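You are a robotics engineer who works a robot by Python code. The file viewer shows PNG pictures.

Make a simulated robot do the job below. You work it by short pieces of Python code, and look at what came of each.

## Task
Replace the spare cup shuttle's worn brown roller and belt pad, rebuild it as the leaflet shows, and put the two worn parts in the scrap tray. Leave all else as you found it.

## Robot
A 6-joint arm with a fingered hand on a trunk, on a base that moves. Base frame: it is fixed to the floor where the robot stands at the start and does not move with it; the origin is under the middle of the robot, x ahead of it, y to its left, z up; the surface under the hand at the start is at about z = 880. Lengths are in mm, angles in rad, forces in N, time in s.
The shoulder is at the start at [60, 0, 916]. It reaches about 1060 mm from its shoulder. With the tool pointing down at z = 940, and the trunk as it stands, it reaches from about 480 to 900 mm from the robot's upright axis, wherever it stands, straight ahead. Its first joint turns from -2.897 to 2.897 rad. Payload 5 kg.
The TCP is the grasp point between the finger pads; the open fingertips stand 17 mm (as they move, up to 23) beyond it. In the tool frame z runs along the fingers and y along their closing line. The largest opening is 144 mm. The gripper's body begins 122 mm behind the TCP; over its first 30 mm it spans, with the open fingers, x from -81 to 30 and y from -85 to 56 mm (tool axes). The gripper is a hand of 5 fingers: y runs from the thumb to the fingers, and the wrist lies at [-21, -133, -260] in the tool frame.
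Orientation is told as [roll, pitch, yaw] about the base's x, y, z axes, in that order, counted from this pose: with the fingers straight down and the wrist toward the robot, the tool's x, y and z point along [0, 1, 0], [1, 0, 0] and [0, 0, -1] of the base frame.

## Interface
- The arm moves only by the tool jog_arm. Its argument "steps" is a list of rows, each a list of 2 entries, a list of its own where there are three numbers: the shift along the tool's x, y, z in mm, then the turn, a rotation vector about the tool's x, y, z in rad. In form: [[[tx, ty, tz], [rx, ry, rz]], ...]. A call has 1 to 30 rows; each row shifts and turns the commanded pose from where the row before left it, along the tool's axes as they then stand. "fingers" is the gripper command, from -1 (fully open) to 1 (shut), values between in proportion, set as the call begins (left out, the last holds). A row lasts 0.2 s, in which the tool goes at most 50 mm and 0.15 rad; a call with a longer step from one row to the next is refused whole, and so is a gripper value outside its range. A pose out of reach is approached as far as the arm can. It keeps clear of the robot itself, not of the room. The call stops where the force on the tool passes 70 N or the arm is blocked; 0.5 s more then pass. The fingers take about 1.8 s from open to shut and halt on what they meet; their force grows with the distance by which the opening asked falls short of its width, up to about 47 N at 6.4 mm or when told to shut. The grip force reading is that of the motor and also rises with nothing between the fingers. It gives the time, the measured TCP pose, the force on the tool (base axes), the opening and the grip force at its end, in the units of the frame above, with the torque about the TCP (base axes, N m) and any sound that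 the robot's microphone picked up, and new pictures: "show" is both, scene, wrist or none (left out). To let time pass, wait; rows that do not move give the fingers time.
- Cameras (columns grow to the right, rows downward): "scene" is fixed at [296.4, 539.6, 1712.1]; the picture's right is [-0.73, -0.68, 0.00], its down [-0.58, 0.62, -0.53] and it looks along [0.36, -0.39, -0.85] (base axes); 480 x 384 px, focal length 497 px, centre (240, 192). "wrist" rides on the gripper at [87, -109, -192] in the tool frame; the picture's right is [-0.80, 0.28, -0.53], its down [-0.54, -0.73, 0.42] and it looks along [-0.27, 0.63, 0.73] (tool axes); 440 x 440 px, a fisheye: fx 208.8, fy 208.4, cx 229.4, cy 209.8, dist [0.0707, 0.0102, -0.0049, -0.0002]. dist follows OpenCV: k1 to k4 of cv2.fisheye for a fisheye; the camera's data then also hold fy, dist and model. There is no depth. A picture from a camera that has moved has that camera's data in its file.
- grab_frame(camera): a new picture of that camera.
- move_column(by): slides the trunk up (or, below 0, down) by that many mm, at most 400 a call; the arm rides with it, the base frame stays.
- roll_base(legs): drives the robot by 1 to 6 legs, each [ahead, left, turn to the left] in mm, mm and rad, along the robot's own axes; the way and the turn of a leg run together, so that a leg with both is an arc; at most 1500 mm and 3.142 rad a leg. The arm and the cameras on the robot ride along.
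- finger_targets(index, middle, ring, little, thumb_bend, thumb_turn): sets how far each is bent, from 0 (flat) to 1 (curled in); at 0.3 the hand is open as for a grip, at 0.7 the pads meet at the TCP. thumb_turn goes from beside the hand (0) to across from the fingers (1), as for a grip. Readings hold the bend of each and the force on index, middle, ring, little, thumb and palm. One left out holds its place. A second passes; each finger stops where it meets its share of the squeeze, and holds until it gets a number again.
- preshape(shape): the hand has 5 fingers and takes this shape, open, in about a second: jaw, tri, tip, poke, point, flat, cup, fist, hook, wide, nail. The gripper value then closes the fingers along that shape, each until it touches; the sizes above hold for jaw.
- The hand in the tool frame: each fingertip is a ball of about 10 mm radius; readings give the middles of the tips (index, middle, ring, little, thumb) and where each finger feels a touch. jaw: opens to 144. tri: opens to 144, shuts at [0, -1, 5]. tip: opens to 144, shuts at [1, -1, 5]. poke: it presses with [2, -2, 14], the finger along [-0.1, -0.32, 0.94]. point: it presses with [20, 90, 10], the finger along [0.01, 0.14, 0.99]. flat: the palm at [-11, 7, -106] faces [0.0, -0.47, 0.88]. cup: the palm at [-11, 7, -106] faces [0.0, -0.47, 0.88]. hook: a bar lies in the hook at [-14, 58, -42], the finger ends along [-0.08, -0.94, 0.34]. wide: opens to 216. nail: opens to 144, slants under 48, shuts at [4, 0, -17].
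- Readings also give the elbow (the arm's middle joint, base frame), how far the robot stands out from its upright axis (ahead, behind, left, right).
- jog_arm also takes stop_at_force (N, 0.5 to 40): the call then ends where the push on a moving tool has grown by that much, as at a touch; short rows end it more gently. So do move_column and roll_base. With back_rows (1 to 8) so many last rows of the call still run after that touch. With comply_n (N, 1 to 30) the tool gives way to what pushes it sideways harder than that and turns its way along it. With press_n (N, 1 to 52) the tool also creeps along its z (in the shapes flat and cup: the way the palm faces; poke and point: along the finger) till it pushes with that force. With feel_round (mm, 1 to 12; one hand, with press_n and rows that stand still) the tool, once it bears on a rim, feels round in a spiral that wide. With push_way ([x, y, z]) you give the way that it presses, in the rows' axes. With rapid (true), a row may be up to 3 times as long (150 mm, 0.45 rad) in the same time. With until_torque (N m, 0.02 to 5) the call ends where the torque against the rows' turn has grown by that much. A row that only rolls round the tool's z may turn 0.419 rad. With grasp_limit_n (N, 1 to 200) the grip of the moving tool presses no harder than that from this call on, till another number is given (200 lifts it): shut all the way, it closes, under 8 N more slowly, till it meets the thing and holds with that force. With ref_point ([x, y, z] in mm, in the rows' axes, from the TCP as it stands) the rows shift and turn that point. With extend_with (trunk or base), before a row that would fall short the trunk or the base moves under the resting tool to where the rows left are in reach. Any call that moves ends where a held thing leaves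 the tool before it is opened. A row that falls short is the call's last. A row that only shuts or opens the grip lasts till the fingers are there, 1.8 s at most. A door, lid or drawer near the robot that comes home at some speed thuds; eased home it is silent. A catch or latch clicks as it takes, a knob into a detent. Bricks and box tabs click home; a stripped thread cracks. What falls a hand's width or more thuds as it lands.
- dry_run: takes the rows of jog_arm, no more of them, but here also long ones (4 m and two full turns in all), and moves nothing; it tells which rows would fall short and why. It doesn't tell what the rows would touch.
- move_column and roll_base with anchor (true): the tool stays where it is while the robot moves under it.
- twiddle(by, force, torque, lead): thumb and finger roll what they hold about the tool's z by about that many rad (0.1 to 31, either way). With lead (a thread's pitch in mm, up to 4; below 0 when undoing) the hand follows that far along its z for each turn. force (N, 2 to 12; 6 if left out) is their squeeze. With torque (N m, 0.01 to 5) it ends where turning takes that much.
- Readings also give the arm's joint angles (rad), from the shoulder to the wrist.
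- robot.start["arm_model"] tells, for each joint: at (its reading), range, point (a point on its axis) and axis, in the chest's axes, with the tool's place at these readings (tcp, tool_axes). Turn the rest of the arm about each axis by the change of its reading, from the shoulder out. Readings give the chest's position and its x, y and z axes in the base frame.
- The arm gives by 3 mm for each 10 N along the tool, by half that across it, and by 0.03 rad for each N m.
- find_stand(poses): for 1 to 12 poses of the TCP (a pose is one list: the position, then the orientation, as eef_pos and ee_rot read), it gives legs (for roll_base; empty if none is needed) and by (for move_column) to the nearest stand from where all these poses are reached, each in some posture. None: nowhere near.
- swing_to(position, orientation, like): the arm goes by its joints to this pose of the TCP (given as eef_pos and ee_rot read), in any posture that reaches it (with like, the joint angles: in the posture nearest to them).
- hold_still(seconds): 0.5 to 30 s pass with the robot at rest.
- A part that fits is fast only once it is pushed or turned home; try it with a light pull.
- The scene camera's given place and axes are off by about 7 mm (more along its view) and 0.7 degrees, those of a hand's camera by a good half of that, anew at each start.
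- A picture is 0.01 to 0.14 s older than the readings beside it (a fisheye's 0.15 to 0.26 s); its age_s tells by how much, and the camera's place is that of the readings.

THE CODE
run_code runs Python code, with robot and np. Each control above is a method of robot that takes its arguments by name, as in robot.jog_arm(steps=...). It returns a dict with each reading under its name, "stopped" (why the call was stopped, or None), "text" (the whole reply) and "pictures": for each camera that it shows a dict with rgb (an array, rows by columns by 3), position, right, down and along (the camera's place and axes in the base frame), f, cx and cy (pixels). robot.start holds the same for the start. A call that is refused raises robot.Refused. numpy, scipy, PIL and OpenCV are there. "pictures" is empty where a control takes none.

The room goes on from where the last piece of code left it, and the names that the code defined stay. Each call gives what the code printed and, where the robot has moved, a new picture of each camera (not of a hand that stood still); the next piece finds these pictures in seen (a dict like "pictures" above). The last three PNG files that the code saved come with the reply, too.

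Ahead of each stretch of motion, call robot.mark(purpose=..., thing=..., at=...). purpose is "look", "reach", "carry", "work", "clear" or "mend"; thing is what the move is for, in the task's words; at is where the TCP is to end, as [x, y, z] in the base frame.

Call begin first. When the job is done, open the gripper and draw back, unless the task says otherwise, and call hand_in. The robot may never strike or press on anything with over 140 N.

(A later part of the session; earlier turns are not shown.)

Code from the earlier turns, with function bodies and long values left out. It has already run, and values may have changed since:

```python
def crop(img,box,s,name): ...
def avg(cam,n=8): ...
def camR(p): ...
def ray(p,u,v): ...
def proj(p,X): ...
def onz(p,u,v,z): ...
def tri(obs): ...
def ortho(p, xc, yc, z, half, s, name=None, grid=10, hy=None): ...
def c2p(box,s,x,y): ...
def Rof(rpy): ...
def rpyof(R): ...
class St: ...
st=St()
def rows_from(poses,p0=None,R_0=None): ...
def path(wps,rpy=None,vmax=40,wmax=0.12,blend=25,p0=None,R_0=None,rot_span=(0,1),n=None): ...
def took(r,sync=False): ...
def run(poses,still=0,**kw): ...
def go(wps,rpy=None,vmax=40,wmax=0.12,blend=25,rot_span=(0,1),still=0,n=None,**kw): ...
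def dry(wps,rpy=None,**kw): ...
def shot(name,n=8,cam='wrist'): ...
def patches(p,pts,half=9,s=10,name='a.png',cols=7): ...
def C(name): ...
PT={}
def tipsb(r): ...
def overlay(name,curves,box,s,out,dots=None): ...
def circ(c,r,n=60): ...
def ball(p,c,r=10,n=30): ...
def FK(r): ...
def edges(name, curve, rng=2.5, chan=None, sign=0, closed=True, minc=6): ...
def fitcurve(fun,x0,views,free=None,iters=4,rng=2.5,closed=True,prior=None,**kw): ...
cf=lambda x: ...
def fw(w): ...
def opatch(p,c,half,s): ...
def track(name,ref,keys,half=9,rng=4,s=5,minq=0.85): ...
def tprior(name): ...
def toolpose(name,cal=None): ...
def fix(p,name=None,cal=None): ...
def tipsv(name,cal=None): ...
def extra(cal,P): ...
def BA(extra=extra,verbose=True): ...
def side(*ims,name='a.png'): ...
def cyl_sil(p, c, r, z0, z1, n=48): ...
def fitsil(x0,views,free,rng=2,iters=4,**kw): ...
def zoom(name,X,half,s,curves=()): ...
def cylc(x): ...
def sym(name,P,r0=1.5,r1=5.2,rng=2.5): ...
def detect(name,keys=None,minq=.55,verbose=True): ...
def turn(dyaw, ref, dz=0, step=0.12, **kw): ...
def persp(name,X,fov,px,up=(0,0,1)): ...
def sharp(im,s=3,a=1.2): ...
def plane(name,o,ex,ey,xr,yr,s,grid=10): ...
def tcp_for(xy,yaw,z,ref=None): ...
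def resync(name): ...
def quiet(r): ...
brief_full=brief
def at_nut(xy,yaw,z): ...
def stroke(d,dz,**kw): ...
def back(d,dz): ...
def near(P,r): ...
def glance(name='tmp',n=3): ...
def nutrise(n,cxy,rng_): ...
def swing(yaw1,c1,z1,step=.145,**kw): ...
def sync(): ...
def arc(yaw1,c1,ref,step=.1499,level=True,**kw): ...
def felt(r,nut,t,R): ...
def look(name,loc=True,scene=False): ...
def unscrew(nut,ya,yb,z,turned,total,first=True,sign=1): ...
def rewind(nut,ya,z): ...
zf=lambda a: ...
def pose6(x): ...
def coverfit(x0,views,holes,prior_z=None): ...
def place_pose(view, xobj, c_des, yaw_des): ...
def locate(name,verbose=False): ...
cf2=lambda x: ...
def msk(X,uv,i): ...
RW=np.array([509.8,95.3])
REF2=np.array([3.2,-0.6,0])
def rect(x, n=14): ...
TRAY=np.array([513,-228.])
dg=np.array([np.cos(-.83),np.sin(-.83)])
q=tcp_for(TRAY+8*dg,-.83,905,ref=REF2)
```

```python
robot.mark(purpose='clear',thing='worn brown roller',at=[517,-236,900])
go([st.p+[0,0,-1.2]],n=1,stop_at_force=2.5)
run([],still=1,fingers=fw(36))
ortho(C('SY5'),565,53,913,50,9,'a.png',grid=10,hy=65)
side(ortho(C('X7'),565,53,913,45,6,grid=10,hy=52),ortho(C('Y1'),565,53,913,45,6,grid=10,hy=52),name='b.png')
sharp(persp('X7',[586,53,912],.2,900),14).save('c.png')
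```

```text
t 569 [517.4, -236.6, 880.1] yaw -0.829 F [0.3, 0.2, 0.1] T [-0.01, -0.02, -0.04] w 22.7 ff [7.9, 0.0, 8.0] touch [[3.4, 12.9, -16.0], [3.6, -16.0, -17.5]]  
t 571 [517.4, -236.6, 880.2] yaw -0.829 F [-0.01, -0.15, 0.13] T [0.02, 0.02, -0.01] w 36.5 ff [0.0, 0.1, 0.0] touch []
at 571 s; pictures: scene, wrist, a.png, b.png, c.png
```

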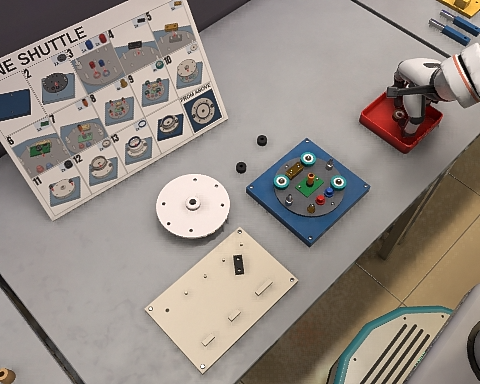

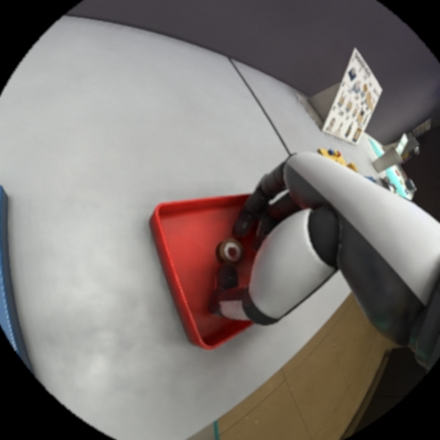

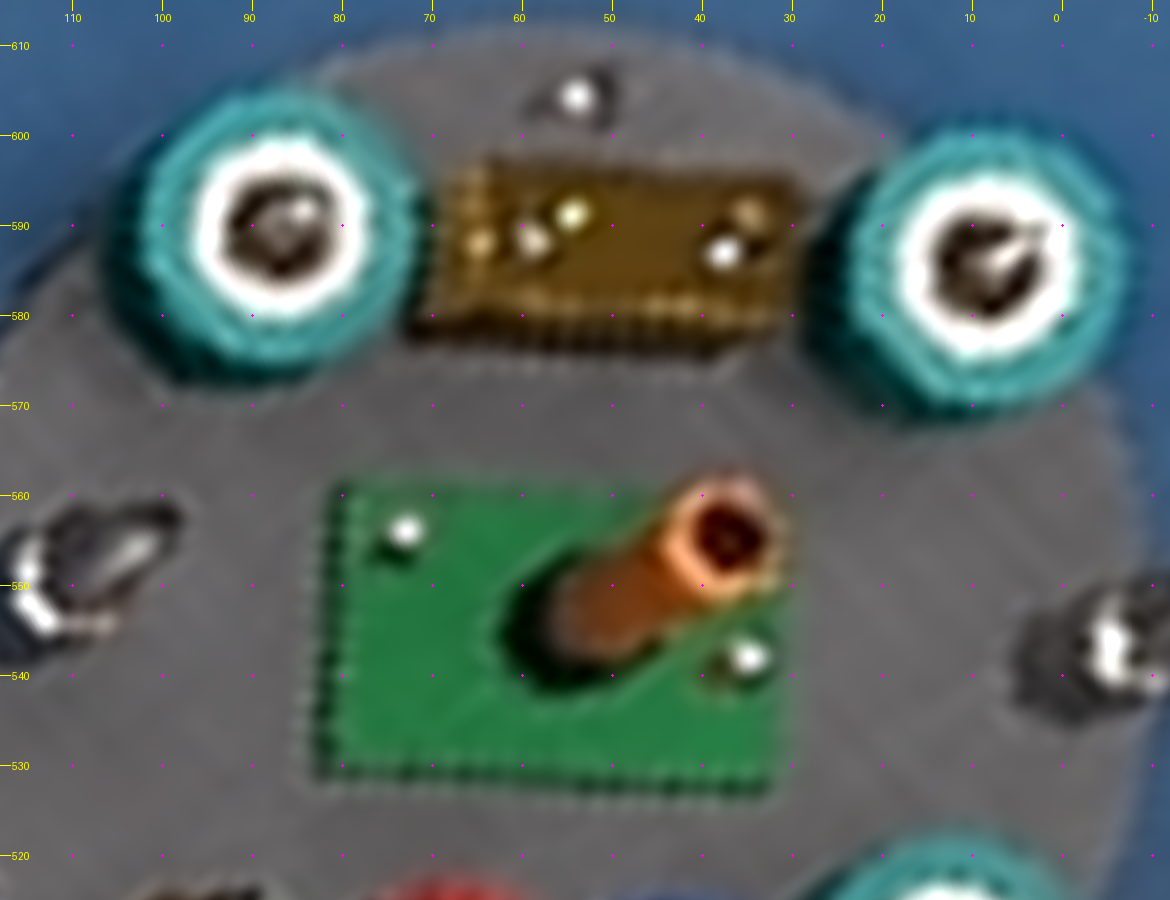

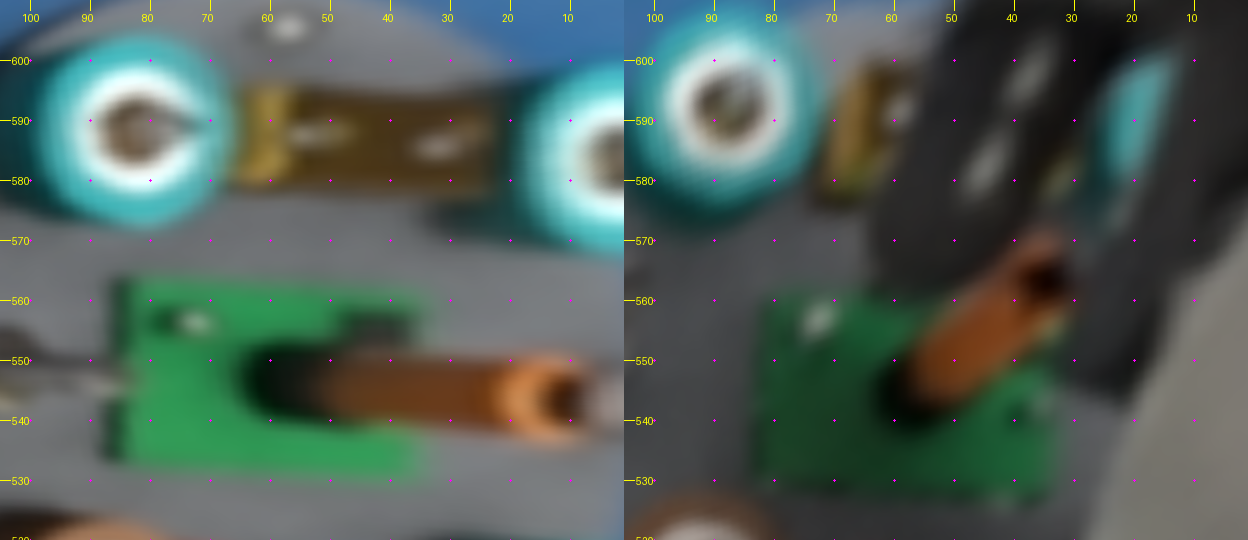

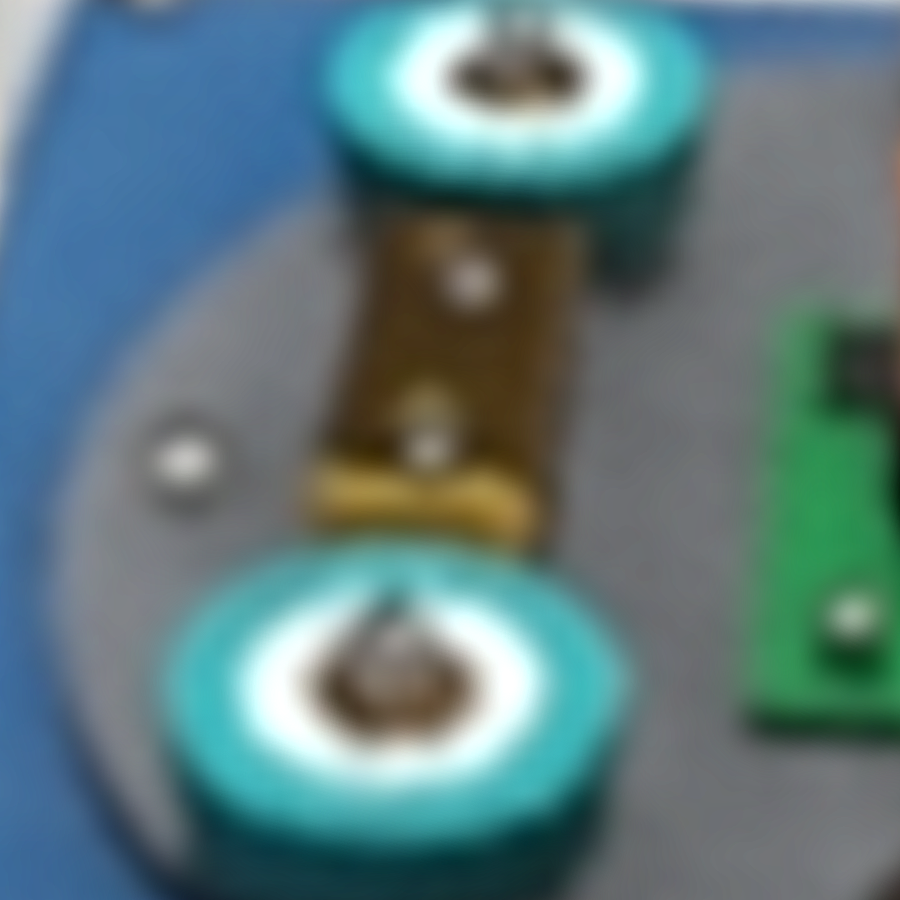

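```python
robot.mark(purpose='reach',thing='plunger',at=[547,50,916])
PL=np.array([546.5,53.5]); REF3=np.array([3.8,-0.8,0])
sync(); q=tcp_for(PL,-0.055,944,ref=REF3)
go([[st.p[0],st.p[1],925]],n=3)
go([[st.p[0],st.p[1],958],[q[0],q[1],958],q],[0,0,-0.055],vmax=40,blend=20,rot_span=(.05,.85),fingers=fw(26),still=2)
look('Z1',scene=True); t,R=toolpose('Z1'); print(t+R@REF3,st.r['fingertips'])
pl=[sym(n,np.r_[PL,941.4],1.5,5.5) for n in('Z1','SY5')]; print([(p[1],p[2]) for p in pl])
sharp(persp('Z1',[560,53,918],.6,1000,up=(1,0,0)),7).save('a.png')
zoom('SZ1',[513,-240,890],55,8).save('b.png')
```

```text
t 572 [518.6, -235.4, 925.3] yaw -0.832 F [0.2, -0.2, 0.2] T [0.0, -0.01, 0.02] w 36.5 ff [0.0, 0.0, 0.0] touch []  
t 574 [548.2, 49.5, 941.3] yaw -0.057 F [0.04, 0.55, -0.49] T [0.02, 0.05, -0.01] w 27.1 ff [0.0, 0.1, 0.1] touch []  
Z1 5 tool [546.73  50.08 942.28] [ -1.62  -2.82 -56.5 ] corr [-1.38 -0.22  0.89] maxres 0.34 cmd [547.09  49.66 944.  ]
[546.15  53.92 942.27] [[3.6, 23.7, -16.3], [-13.1, -5.2, -67.3], [-34.9, -10.0, -77.8], [-50.8, -11.9, -87.3], [3.4, -24.8, -17.7]]
[(np.float64(0.8782342076301575), array([-0.74,  1.44])), (np.float64(0.8953486680984497), array([-0.33,  1.1 ]))]
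at 575 s; pictures: scene, wrist, a.png, b.png
```

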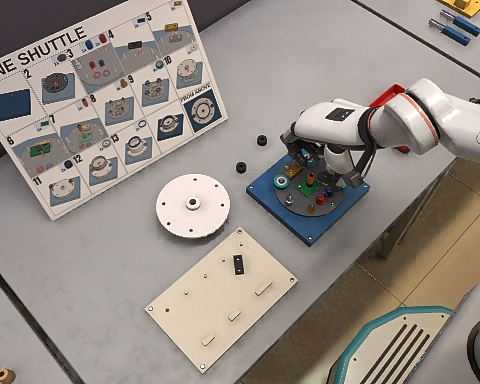

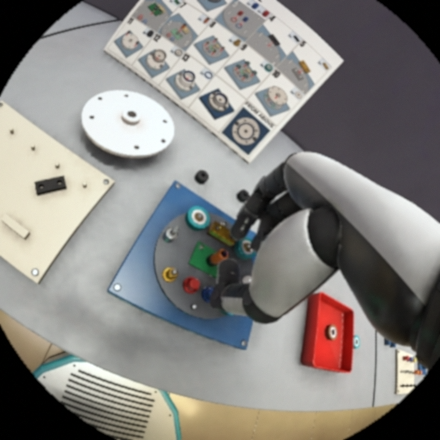

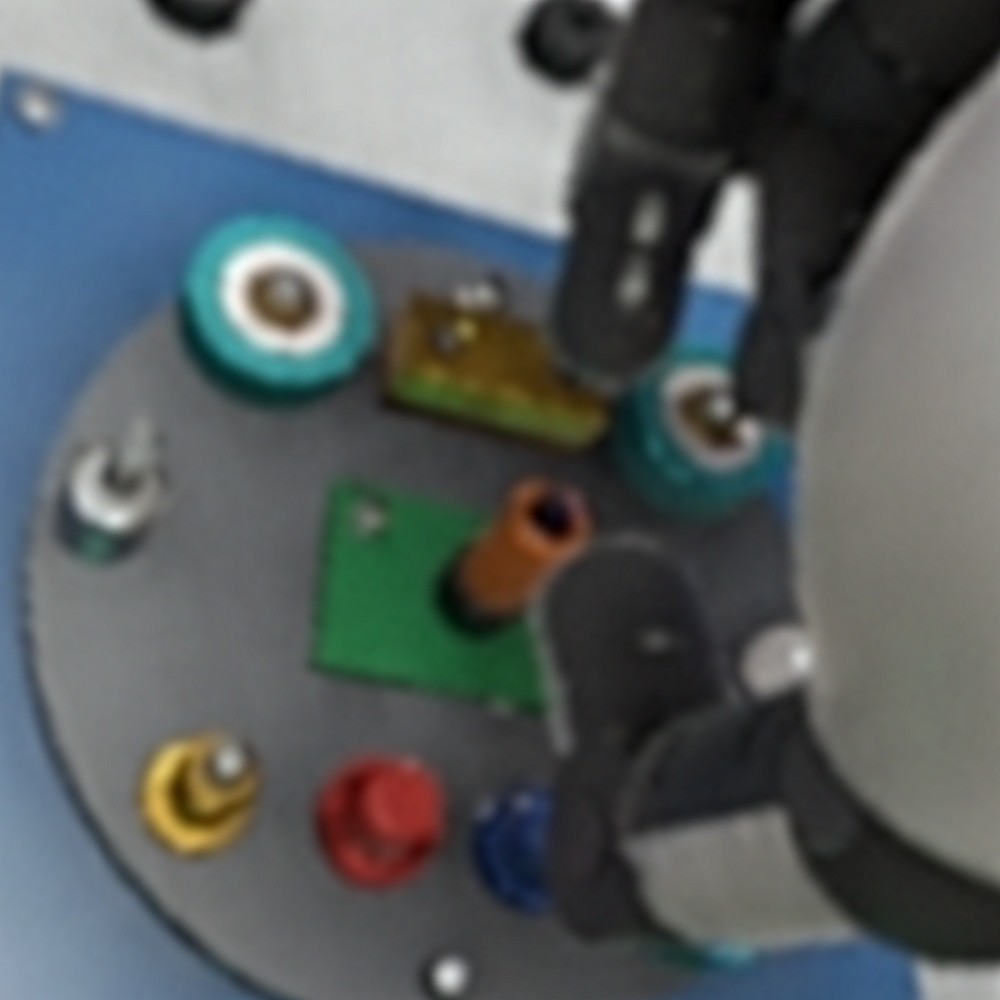

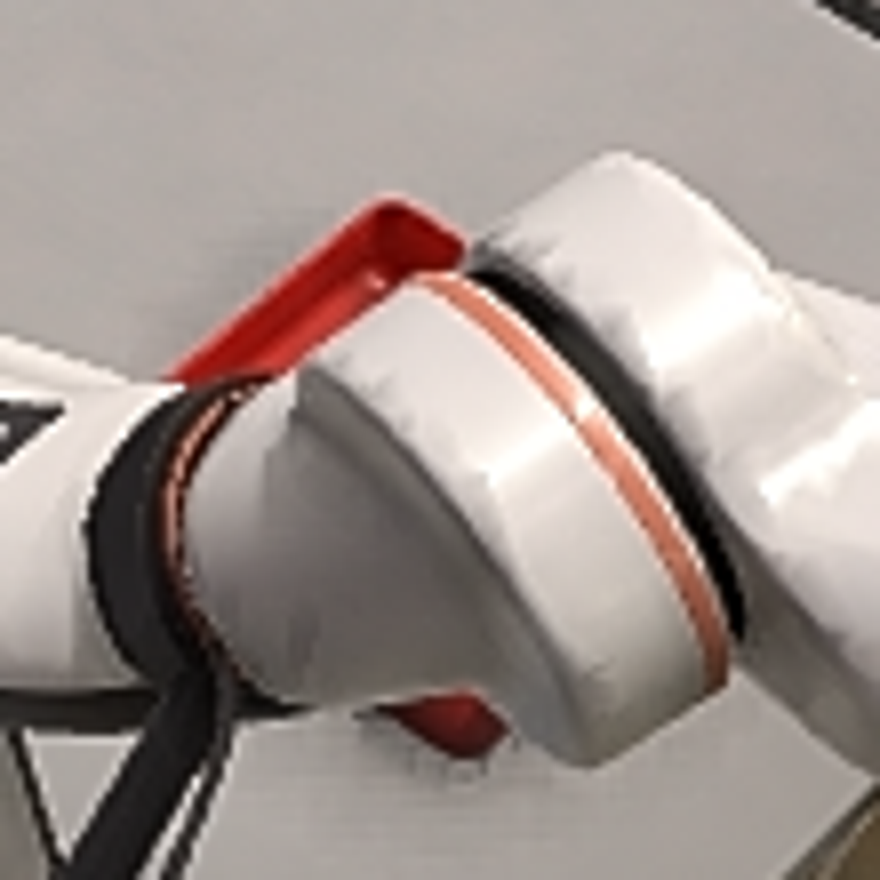

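```python
sync(); PL=np.array([546.3,54.1]); q=tcp_for(PL,-0.055,917.3,ref=REF3)
go([q],[0,0,-0.055],n=5,fingers=fw(21),stop_at_force=2.5,still=1)
t,R=sync(); err=np.r_[PL,917.3]-(t+R@REF3); print(err)
if np.linalg.norm(err[:2])>1.0: go([st.p+err],n=1,still=1); t,R=sync(); print(np.r_[PL,917.3]-(t+R@REF3))
run([],still=1,fingers=1,grasp_limit_n=9)
run([],still=2); brief_full(st.r)
look('Z2'); PLUNGER_GRIP=toolpose('Z2')
robot.mark(purpose='carry',thing='plunger',at=[571,407,895])
sync(); go([st.p+[0,0,20]],n=7,stop_at_force=3,still=1)
look('Z3',scene=True)
side(zoom('Z2',[546,54,925],35,9),zoom('Z3',[546,54,935],35,9))
zoom('SZ3',[546,54,930],35,12).save('b.png')
```

```text
t 576 [547.0, 49.8, 919.6] yaw -0.049 F [0.4, 0.3, 0.9] T [-0.03, 0.02, 0.03] w 20.8 ff [0.0, 0.0, 0.0] touch []  
[-0.69  0.63 -1.53]
t 578 [547.2, 50.0, 919.8] yaw -0.049 F [0.25, -0.26, -0.01] T [0.02, -0.01, -0.04] w 7.6 ff [7.2, 0.0, 6.6] touch [[5.4, 4.4, -16.0], [5.1, -5.7, -17.9]]  
t 578 [547.2, 50.0, 919.8] yaw -0.049 F [0.03, -0.09, -0.04] T [0.0, -0.01, -0.02] w 7.5 ff [7.1, 0.1, 6.6] touch [[5.3, 5.5, -16.0], [5.1, -5.4, -17.5]]  
time_s 578.1 | eef_pos [547.2, 50.0, 919.8] | ee_rot [0.003, 0.004, -0.049] | force [0.6, 1.1, 0.7] | ft_torque [0.0, -0.01, -0.02] | gripper_width 7.5 | grip_force 8.6 | finger forces [7.1, 0.1, 0.0, 0.0, 6.6, 0.0] | fingertips [[4.9, 14.0, -16.4], [-12.2, -3.8, -82.9], [-34.6, -7.7, -92.5], [-51.6, -8.8, -99.0], [3.9, -15.0, -18.6]] | joint angles [-0.093, -0.244, 0.0, 2.128, -0.326, 0.726, 0.042]
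{'mean force': [0.03, -0.09, -0.04], 'touch': [[5.3, 5.5, -16.0], None, None, None, [5.1, -5.4, -17.5]], "joints allow a turn about the tool's z of": [3.84, -2.094]}
Z2 5 tool [546.71  49.72 918.71] [  3.65   4.28 -48.9 ] corr [-0.82  0.45 -0.12] maxres 0.22 cmd [547.6   49.63 918.81]
t 580 [546.0, 49.0, 938.4] yaw -0.049 F [0.1, -0.5, 0.6] T [0.03, -0.02, 0.0] w 7.2 ff [6.8, 0.0, 6.7] touch [[4.8, 4.4, -15.6], [4.7, -5.3, -18.0]]  
Z3 5 tool [546.52  49.92 938.56] [  2.9    3.23 -49.9 ] corr [ 0.58  0.35 -0.06] maxres 0.18 cmd [546.71  49.72 938.71]
at 580 s; pictures: scene, wrist, a.png, b.png
```

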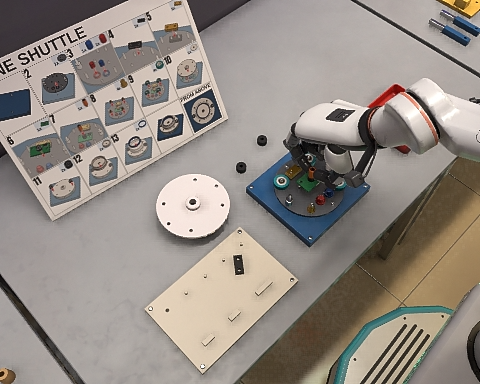

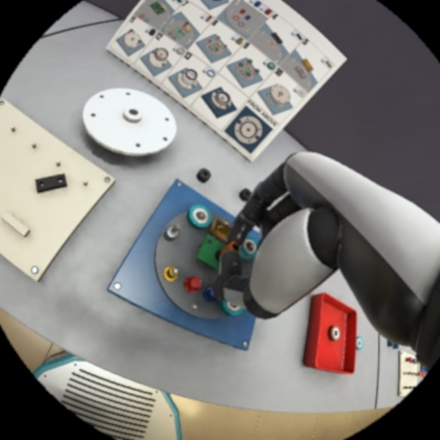

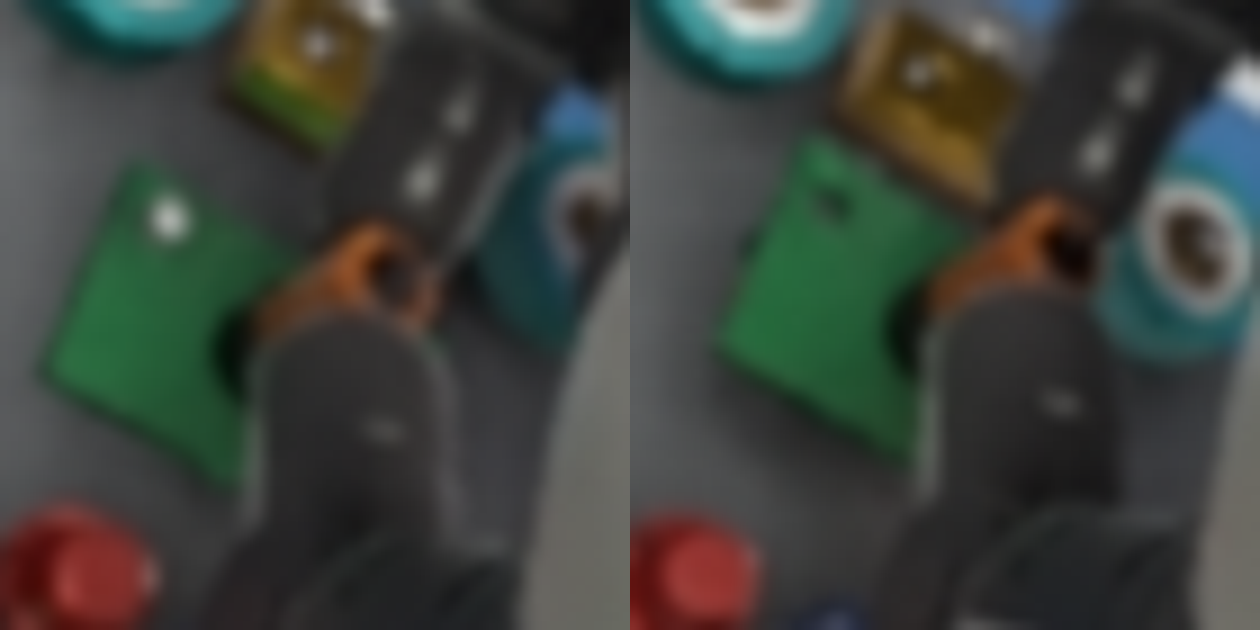

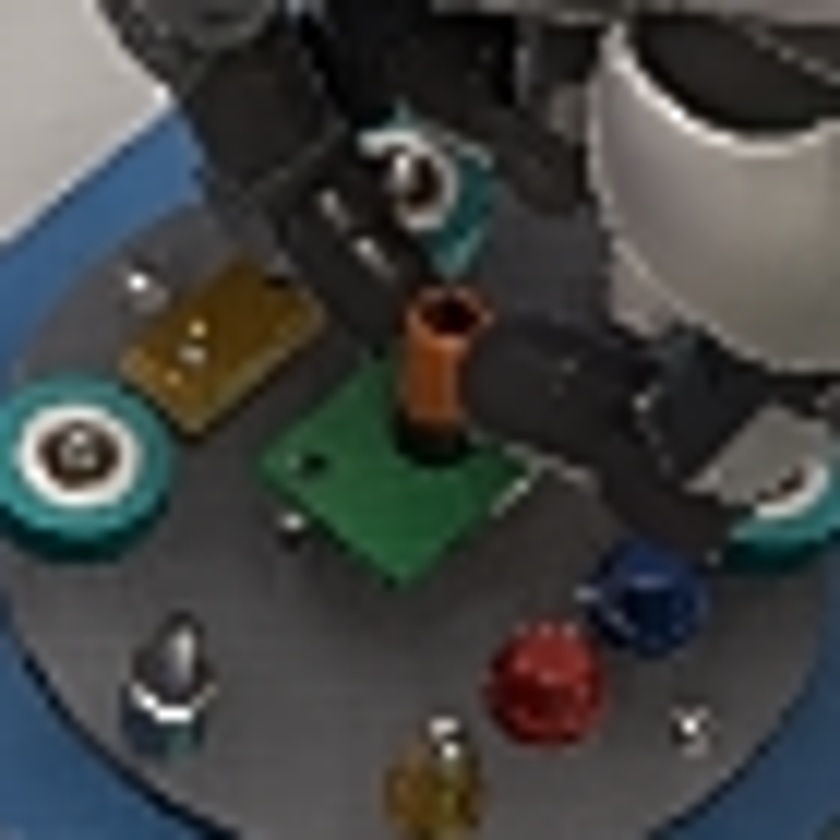

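```python
robot.mark(purpose='carry',thing='board with plunger',at=[565,-104,893])
sync(); q=np.array([565,-104,901.])
go([[st.p[0],st.p[1],962],[q[0],q[1],962],q],[0,0,-0.05],vmax=35,blend=18)
go([q+[0,0,-13]],n=6,stop_at_force=2,still=1)
look('Z4',scene=True); PCB_PARK=toolpose('Z4')
side(zoom('Z3',[546,54,935],40,8),zoom('Z4',[565,-100,890],40,8))
zoom('SZ4',[547,53,912],48,11).save('b.png')
sharp(persp('Z4',[575,53,912],.5,900),7).save('c.png')
```

```text
t 582 [565.9, -105.9, 900.2] yaw -0.057 F [0.7, 0.2, 0.1] T [0.02, -0.01, 0.01] w 7.2 ff [6.9, 0.1, 6.7] touch [[4.8, 5.3, -15.8], [4.6, -5.5, -18.2]]  
t 584 [565.2, -104.8, 892.4] yaw -0.057 F [1.0, -0.7, 0.2] T [0.0, -0.01, 0.01] w 7.2 ff [6.9, 0.1, 6.8] touch [[5.2, 4.5, -16.2], [5.2, -7.1, -18.0]]  stopped in row 6: the force on the tool changed by as much as was asked; the commanded pose now lies on the row's line, as far along as the tool got
Z4 3 tool [ 564.15 -104.42  892.2 ] [  1.85  -0.38 -56.57] corr [-0.56 -0.25 -0.27] maxres 0.16 cmd [ 565.2 -104.8  892.4]
at 584 s; pictures: scene, wrist, a.png, b.png, c.png
```

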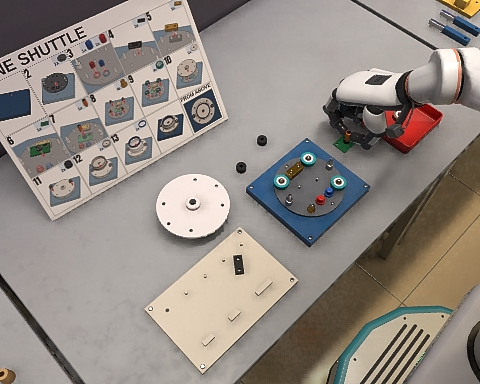

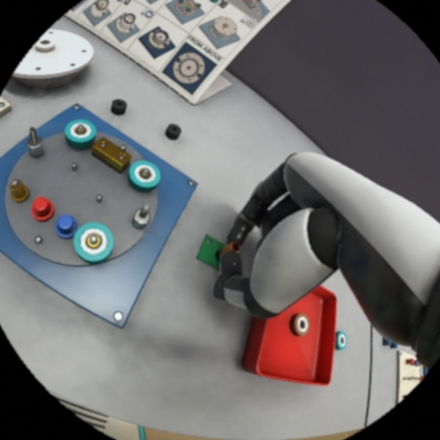

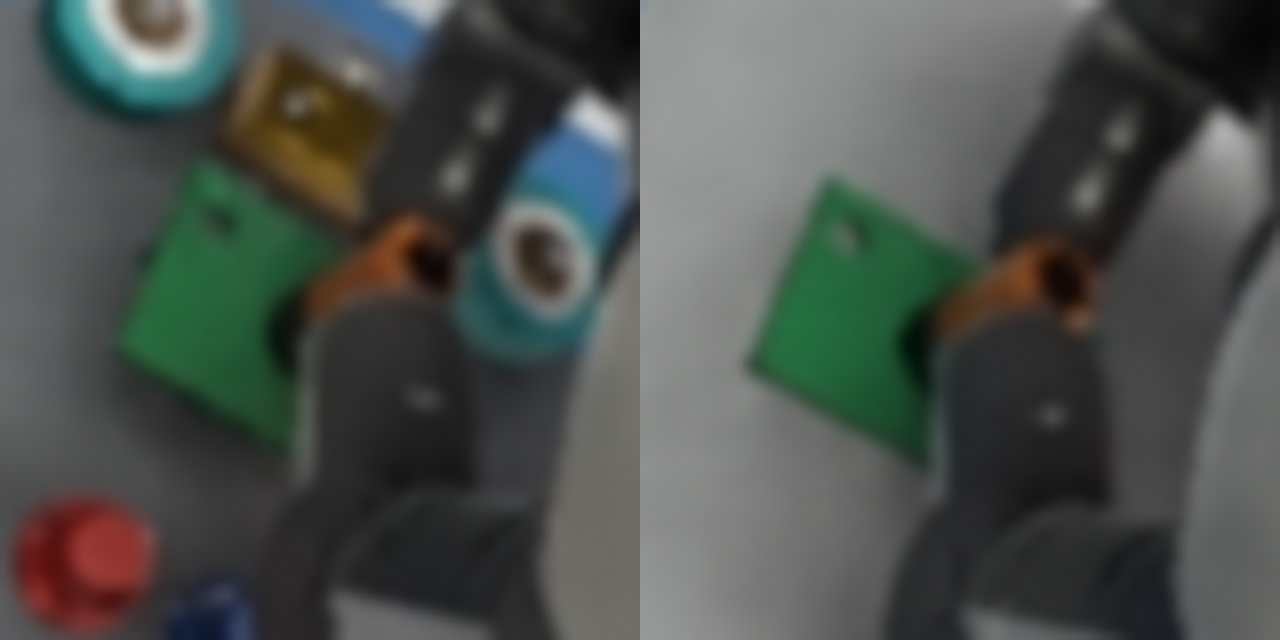

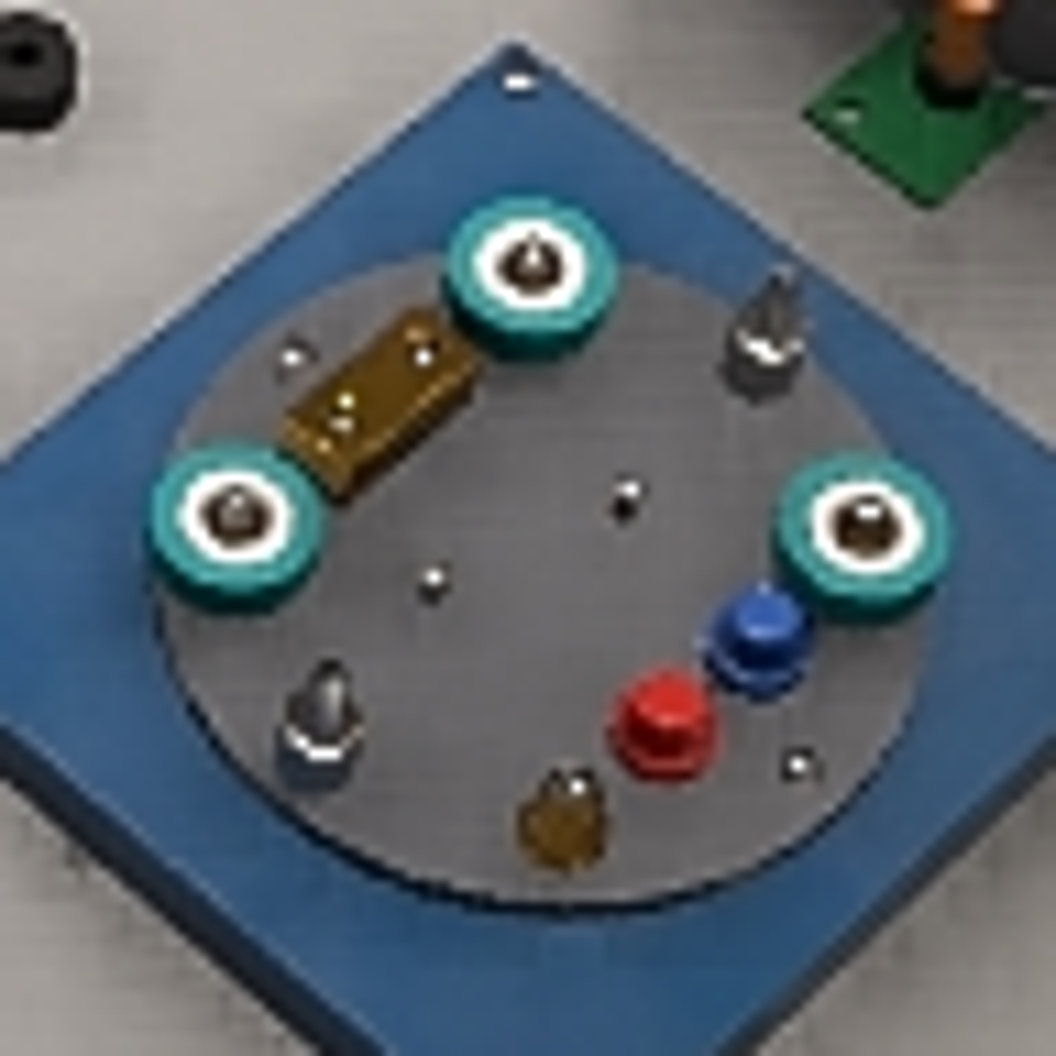

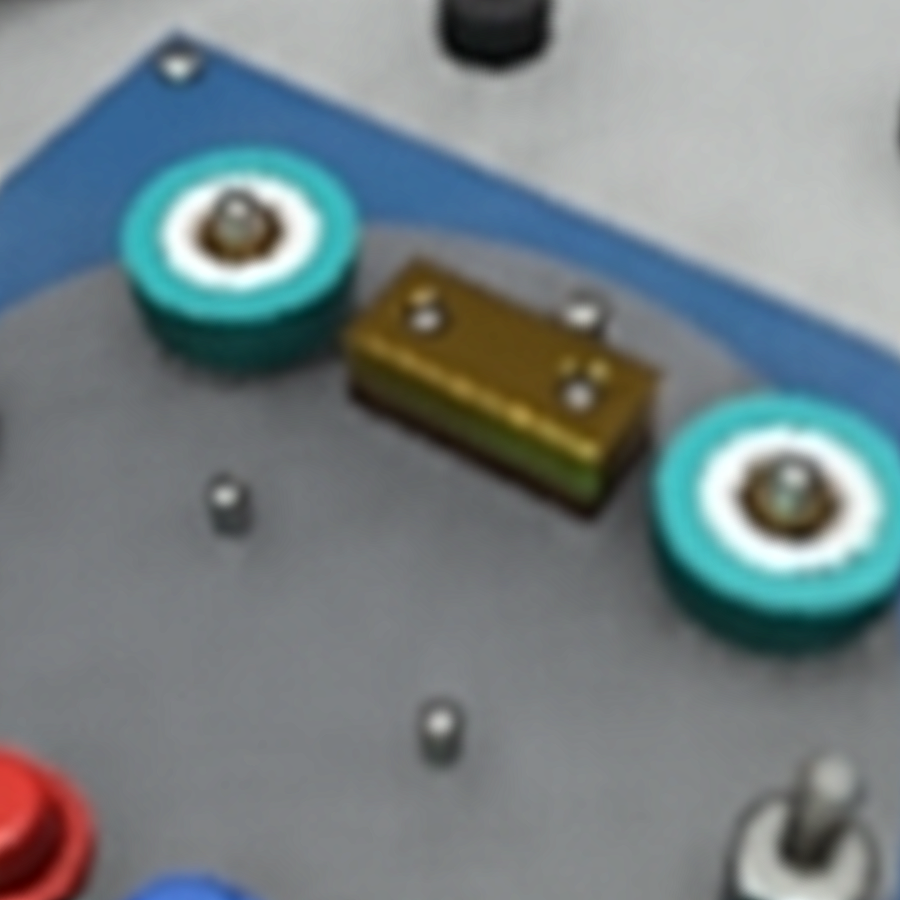

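```python
robot.mark(purpose='clear',thing='board with plunger',at=[565,-104,935])
run([],still=1,fingers=fw(24))
def ppix(name,X,fov,px,u,v,up=(0,0,1)):
    p=C(name); z=np.array(X,float)-p['position']; z/=np.linalg.norm(z); x=np.cross(z,up); x/=np.linalg.norm(x); y=np.cross(z,x)
    k=np.tan(fov/2); D=z+(2*u/(px-1)-1)*k*x+(2*v/(px-1)-1)*k*y; return proj(p,p['position']+100*D)
def zpix(name,X,half,s,u,v):
    a,b=proj(C(name),X); return c2p((int(a-half),int(b-half)),s,u,v)
A=lambda u,v:(C('Z4'),*ppix('Z4',[575,53,912],.5,900,u,v)); B=lambda u,v:(C('SZ4'),*zpix('SZ4',[547,53,912],48,11,u,v))
D_=lambda u,v:(C('X7'),*ppix('X7',[586,53,912],.2,900,u,v))
for k,o in dict(locpin=[A(582,314),B(292,357),D_(186,461)],pinL=[A(425,318),B(343,423),D_(428,447)],pinR=[A(578,396),B(425,356),D_(472,282)],pcbL=[A(228,495),B(434,577)],pcbR=[A(441,722),B(629,490)]).items():
    X,e=tri(o); PT['m_'+k]=X; print(k,X,np.round(e,1).tolist())
print('chassis at pcb pins',onz(A(230,522)[0],*A(230,522)[1:],905.5),onz(A(441,752)[0],*A(441,752)[1:],905.5))
cl=fitcurve(rect,[586.5,51.5,917.5,8,18.5,-.057],{'Z4':None,'SZ4':None,'Z1':None},rng=1.5)
def box(x,z0): y=x.copy(); y[2]=z0; return [rect(x),rect(y)]
zoom('Z4',[586,52,912],28,18,box(cl,909.5)+box(cl,905.5)[1:]).save('a.png'); zoom('Z1',[586,52,912],28,18,box(cl,909.5)+box(cl,905.5)[1:]).save('b.png')
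```

```text
t 586 [563.5, -104.9, 890.6] yaw -0.057 F [0.05, 0.2, 0.14] T [0.04, 0.0, 0.0] w 25.0 ff [0.1, 0.0, 0.0] touch []  
locpin [606.13  50.58 908.05] [[0.0, -0.1], [0.1, -0.0], [-0.1, 0.0]]
pinL [586.45  62.69 919.42] [[0.3, 0.0], [-0.3, 0.0], [0.1, 0.4]]
pinR [584.86  40.94 919.01] [[0.0, 0.1], [-0.1, -0.0], [0.0, 0.1]]
pcbL [556.02  72.45 912.14] [[0.1, -0.1], [0.0, 0.1]]
pcbR [541.85  35.   912.93] [[0.1, -0.2], [0.1, 0.1]]
chassis at pcb pins [556.32  73.25 905.5 ] [541.92  35.2  905.5 ]
fit [585.35  51.68 920.07   8.35  18.03  -0.05] n [54, 35, 32] mad 0.17
at 586 s; pictures: scene, wrist, a.png, b.png
```

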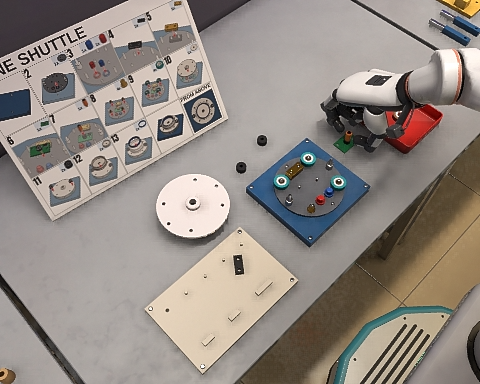

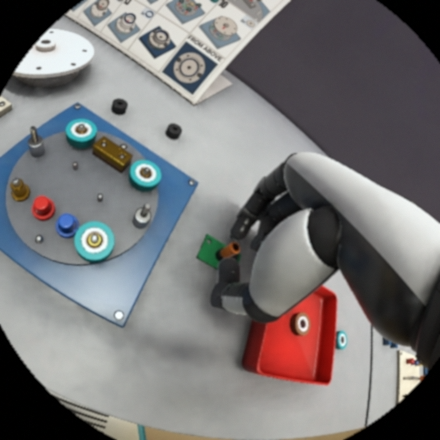

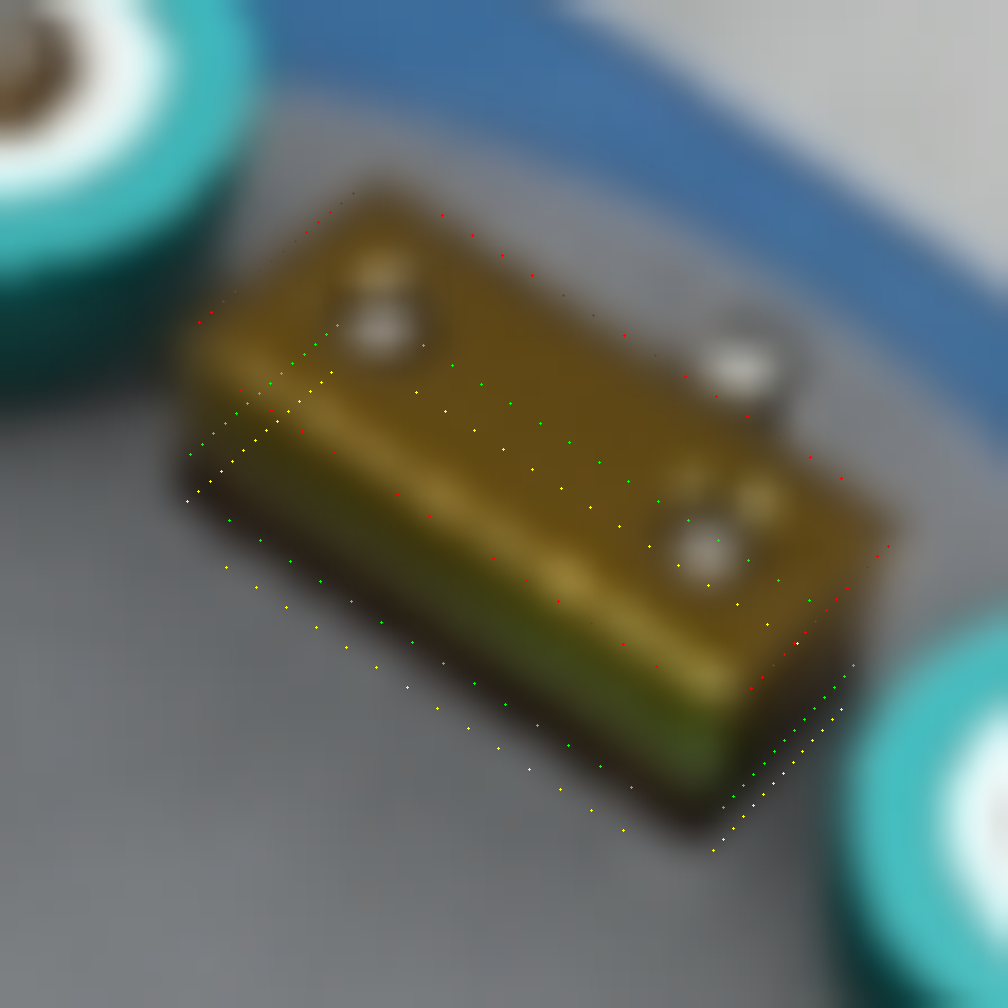

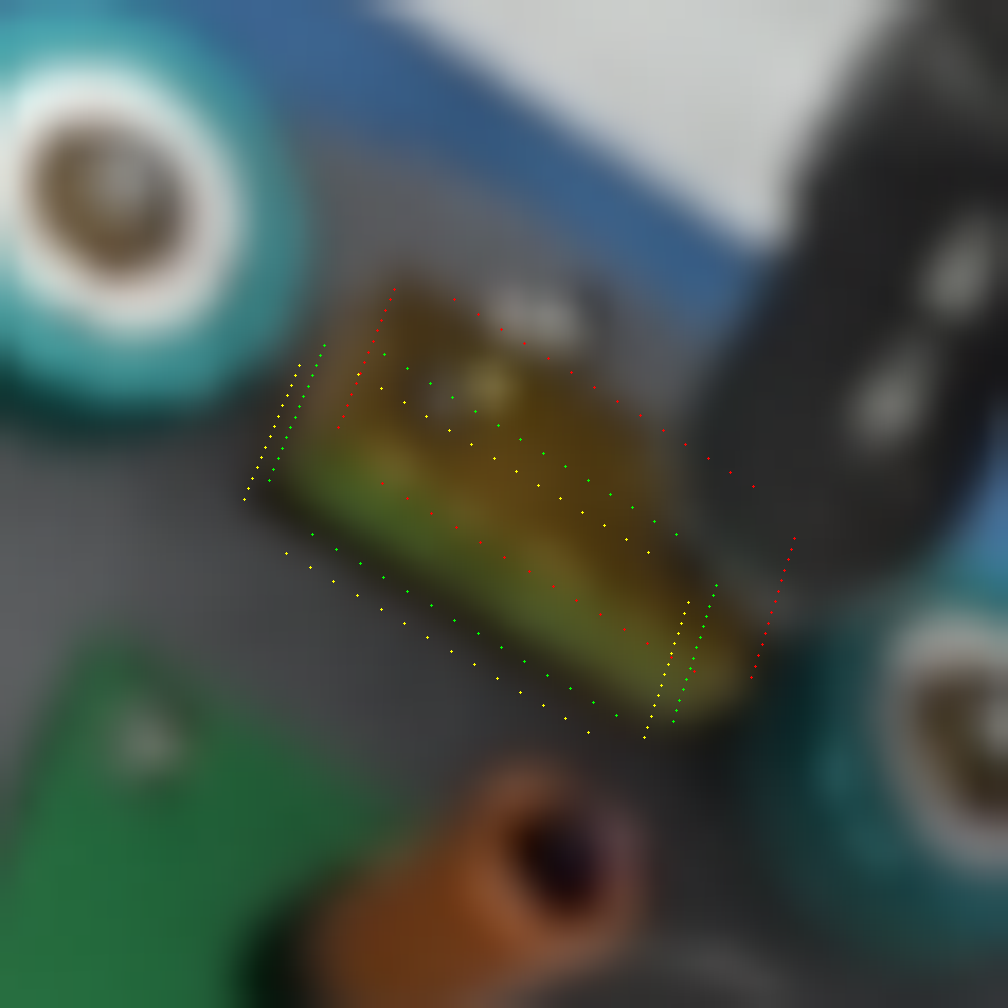

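```python
side(ortho(C('SZ4'),505,272,894,55,5.5,grid=10),ortho(C('Y3'),505,272,894,55,5.5,grid=10),name='a.png')
side(ortho(C('Wn'),505,272,894,55,5.5,grid=10),ortho(C('Wg'),505,272,894,55,5.5,grid=10),name='b.png')
side(ortho(C('Wu'),505,272,894,55,5.5,grid=10),ortho(C('Wk'),505,272,894,55,5.5,grid=10),name='c.png')
```

```text
at 586 s; pictures: a.png, b.png, c.png
```

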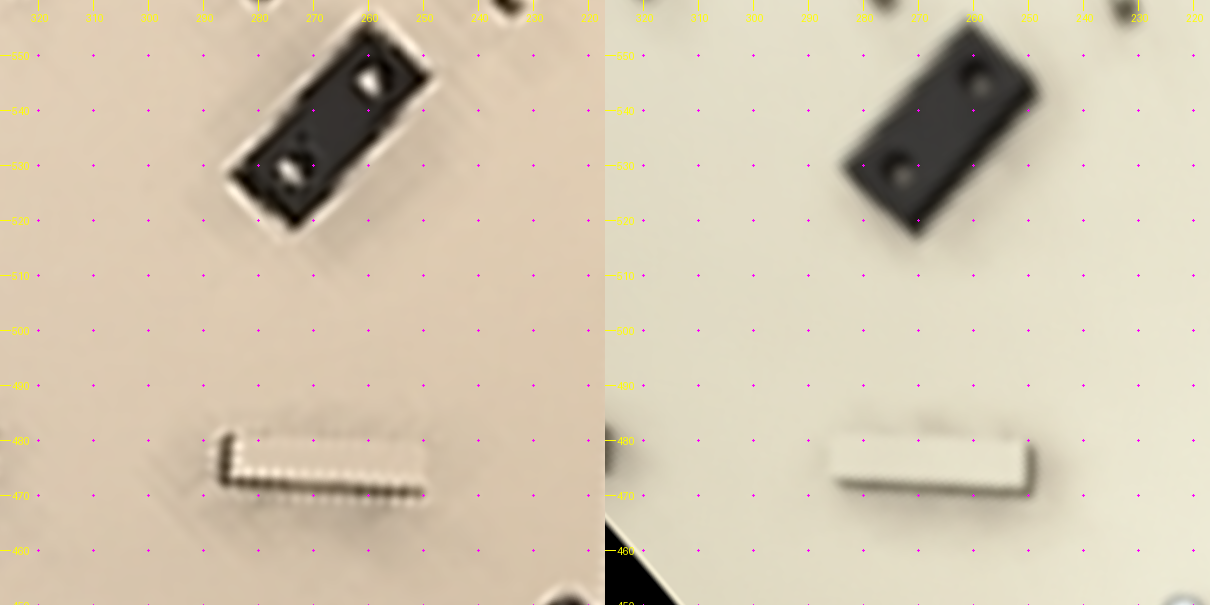

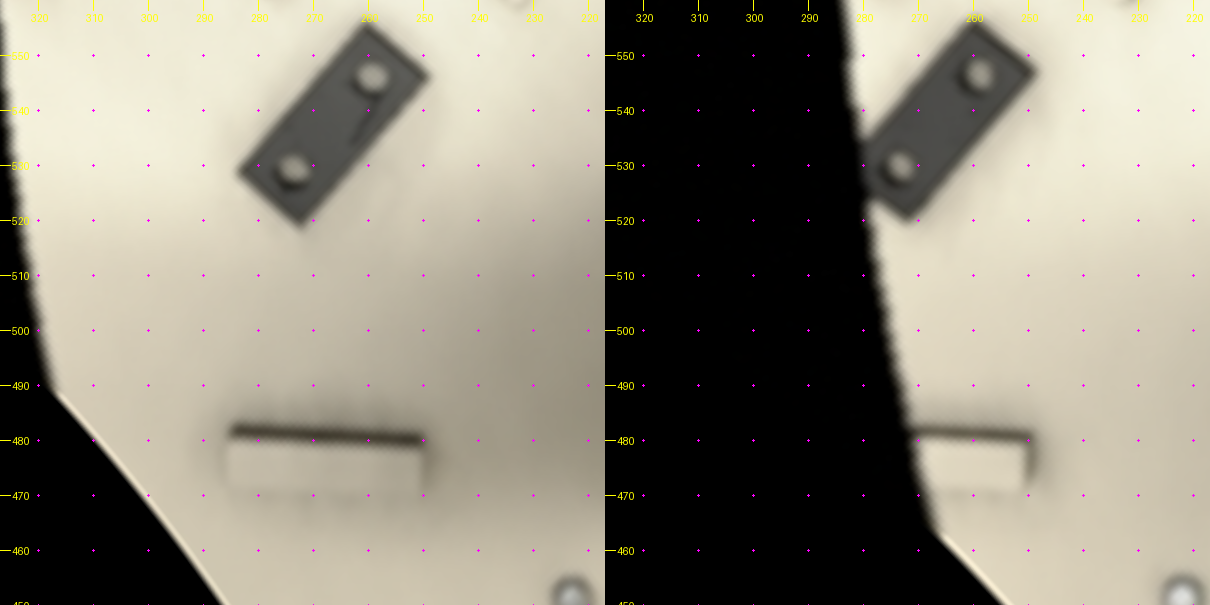

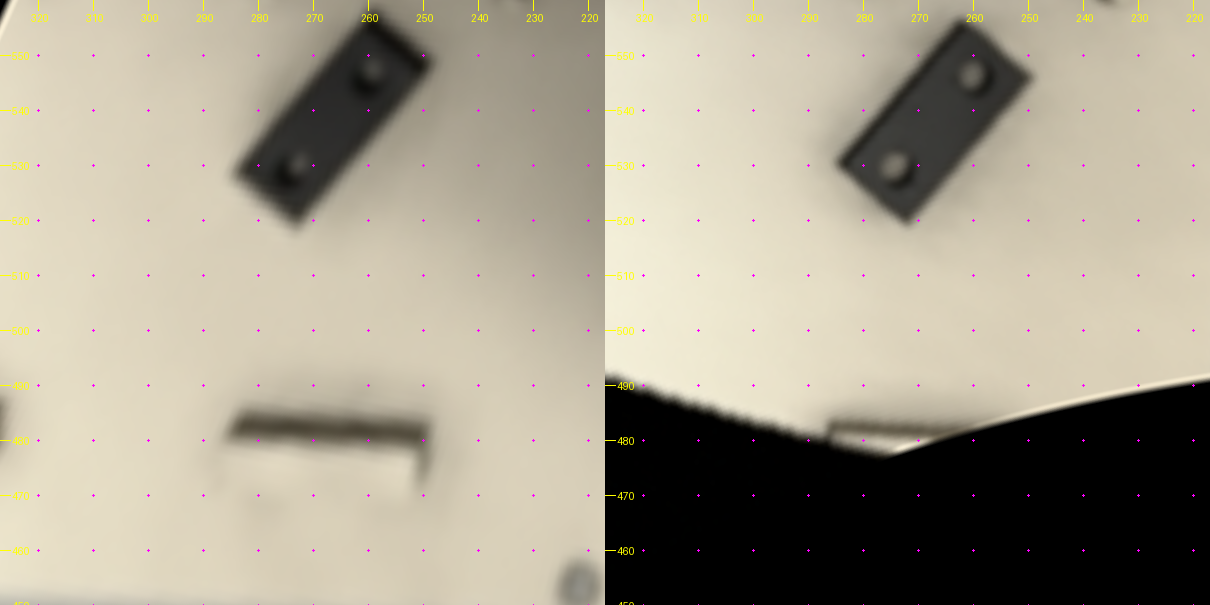

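```python
robot.mark(purpose='reach',thing='brass clamp',at=[586.5,48.5,903])
CL=np.array([585.6,51.8]); YC=-0.062; REF4=np.array([3.8,-0.7,0])
sync(); q=tcp_for(CL,YC,920,ref=REF4)
go([[st.p[0],st.p[1],950],[q[0],q[1],950],q],[0,0,YC],vmax=35,blend=14,fingers=fw(26),still=2)
look('Z5'); t,R=toolpose('Z5'); print(t+R@REF4,st.r['fingertips'])
cl5=fitcurve(rect,cl,{'Z5':None},free=[0,1,5],rng=1.5)
sync(); q=tcp_for(CL,YC,902.8,ref=REF4)
go([q+[0,0,13],q],[0,0,YC],n=6,blend=3,stop_at_force=2.5,still=1)
look('Z6'); t,R=toolpose('Z6'); print(t+R@REF4); brief_full(st.r)
side(zoom('Z5',[586,52,915],32,10,[rect(cl)]),zoom('Z6',[586,52,915],32,10,[rect(cl)]))
```

```text
t 588 [588.5, 47.7, 918.9] yaw -0.057 F [0.55, 0.32, 0.2] T [-0.01, 0.0, 0.02] w 25.9 ff [0.0, 0.1, 0.1] touch []  
Z5 4 tool [587.95  48.28 918.67] [  0.34  -0.89 -56.56] corr [-0.33  0.29 -0.1 ] maxres 0.24 cmd [586.06  47.96 920.  ]
[587.47  52.12 918.67] [[3.6, 22.9, -15.4], [-13.0, -4.8, -67.0], [-36.2, -10.0, -77.9], [-51.7, -11.8, -87.2], [3.3, -24.7, -18.5]]
fit [585.58  52.2  920.07   8.35  18.03  -0.04] n [32] mad 0.10
t 590 [584.5, 48.2, 904.1] yaw -0.063 F [-0.8, 0.3, 0.7] T [-0.02, -0.01, 0.03] w 26.0 ff [0.5, 0.0, 0.0] touch [[5.8, 20.6, -5.9]]  
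Z6 4 tool [584.54  48.02 903.86] [ -0.08  -0.96 -64.09] corr [-0.25 -0.16 -0.47] maxres 0.43 cmd [586.06  47.96 902.8 ]
[584.09  51.86 903.86]
time_s 589.5 | eef_pos [584.5, 48.2, 904.1] | ee_rot [0.0, 0.0, -0.063] | force [-0.8, 0.3, 0.7] | ft_torque [-0.02, -0.01, 0.03] | gripper_width 26.0 | grip_force 0.0 | finger forces [0.5, 0.0, 0.0, 0.1, 0.0, 0.0] | fingertips [[4.4, 22.7, -16.0], [-13.0, -4.8, -67.0], [-36.2, -10.0, -77.9], [-51.7, -11.8, -87.2], [3.3, -24.7, -18.5]] | joint angles [-0.087, -0.131, 0.0, 2.059, -0.34, 0.672, 0.089]
{'touch': [[5.8, 20.6, -5.9], None, None, None, None], "joints allow a turn about the tool's z of": [2.618, 0.0]}
at 590 s; pictures: scene, wrist, a.png
```

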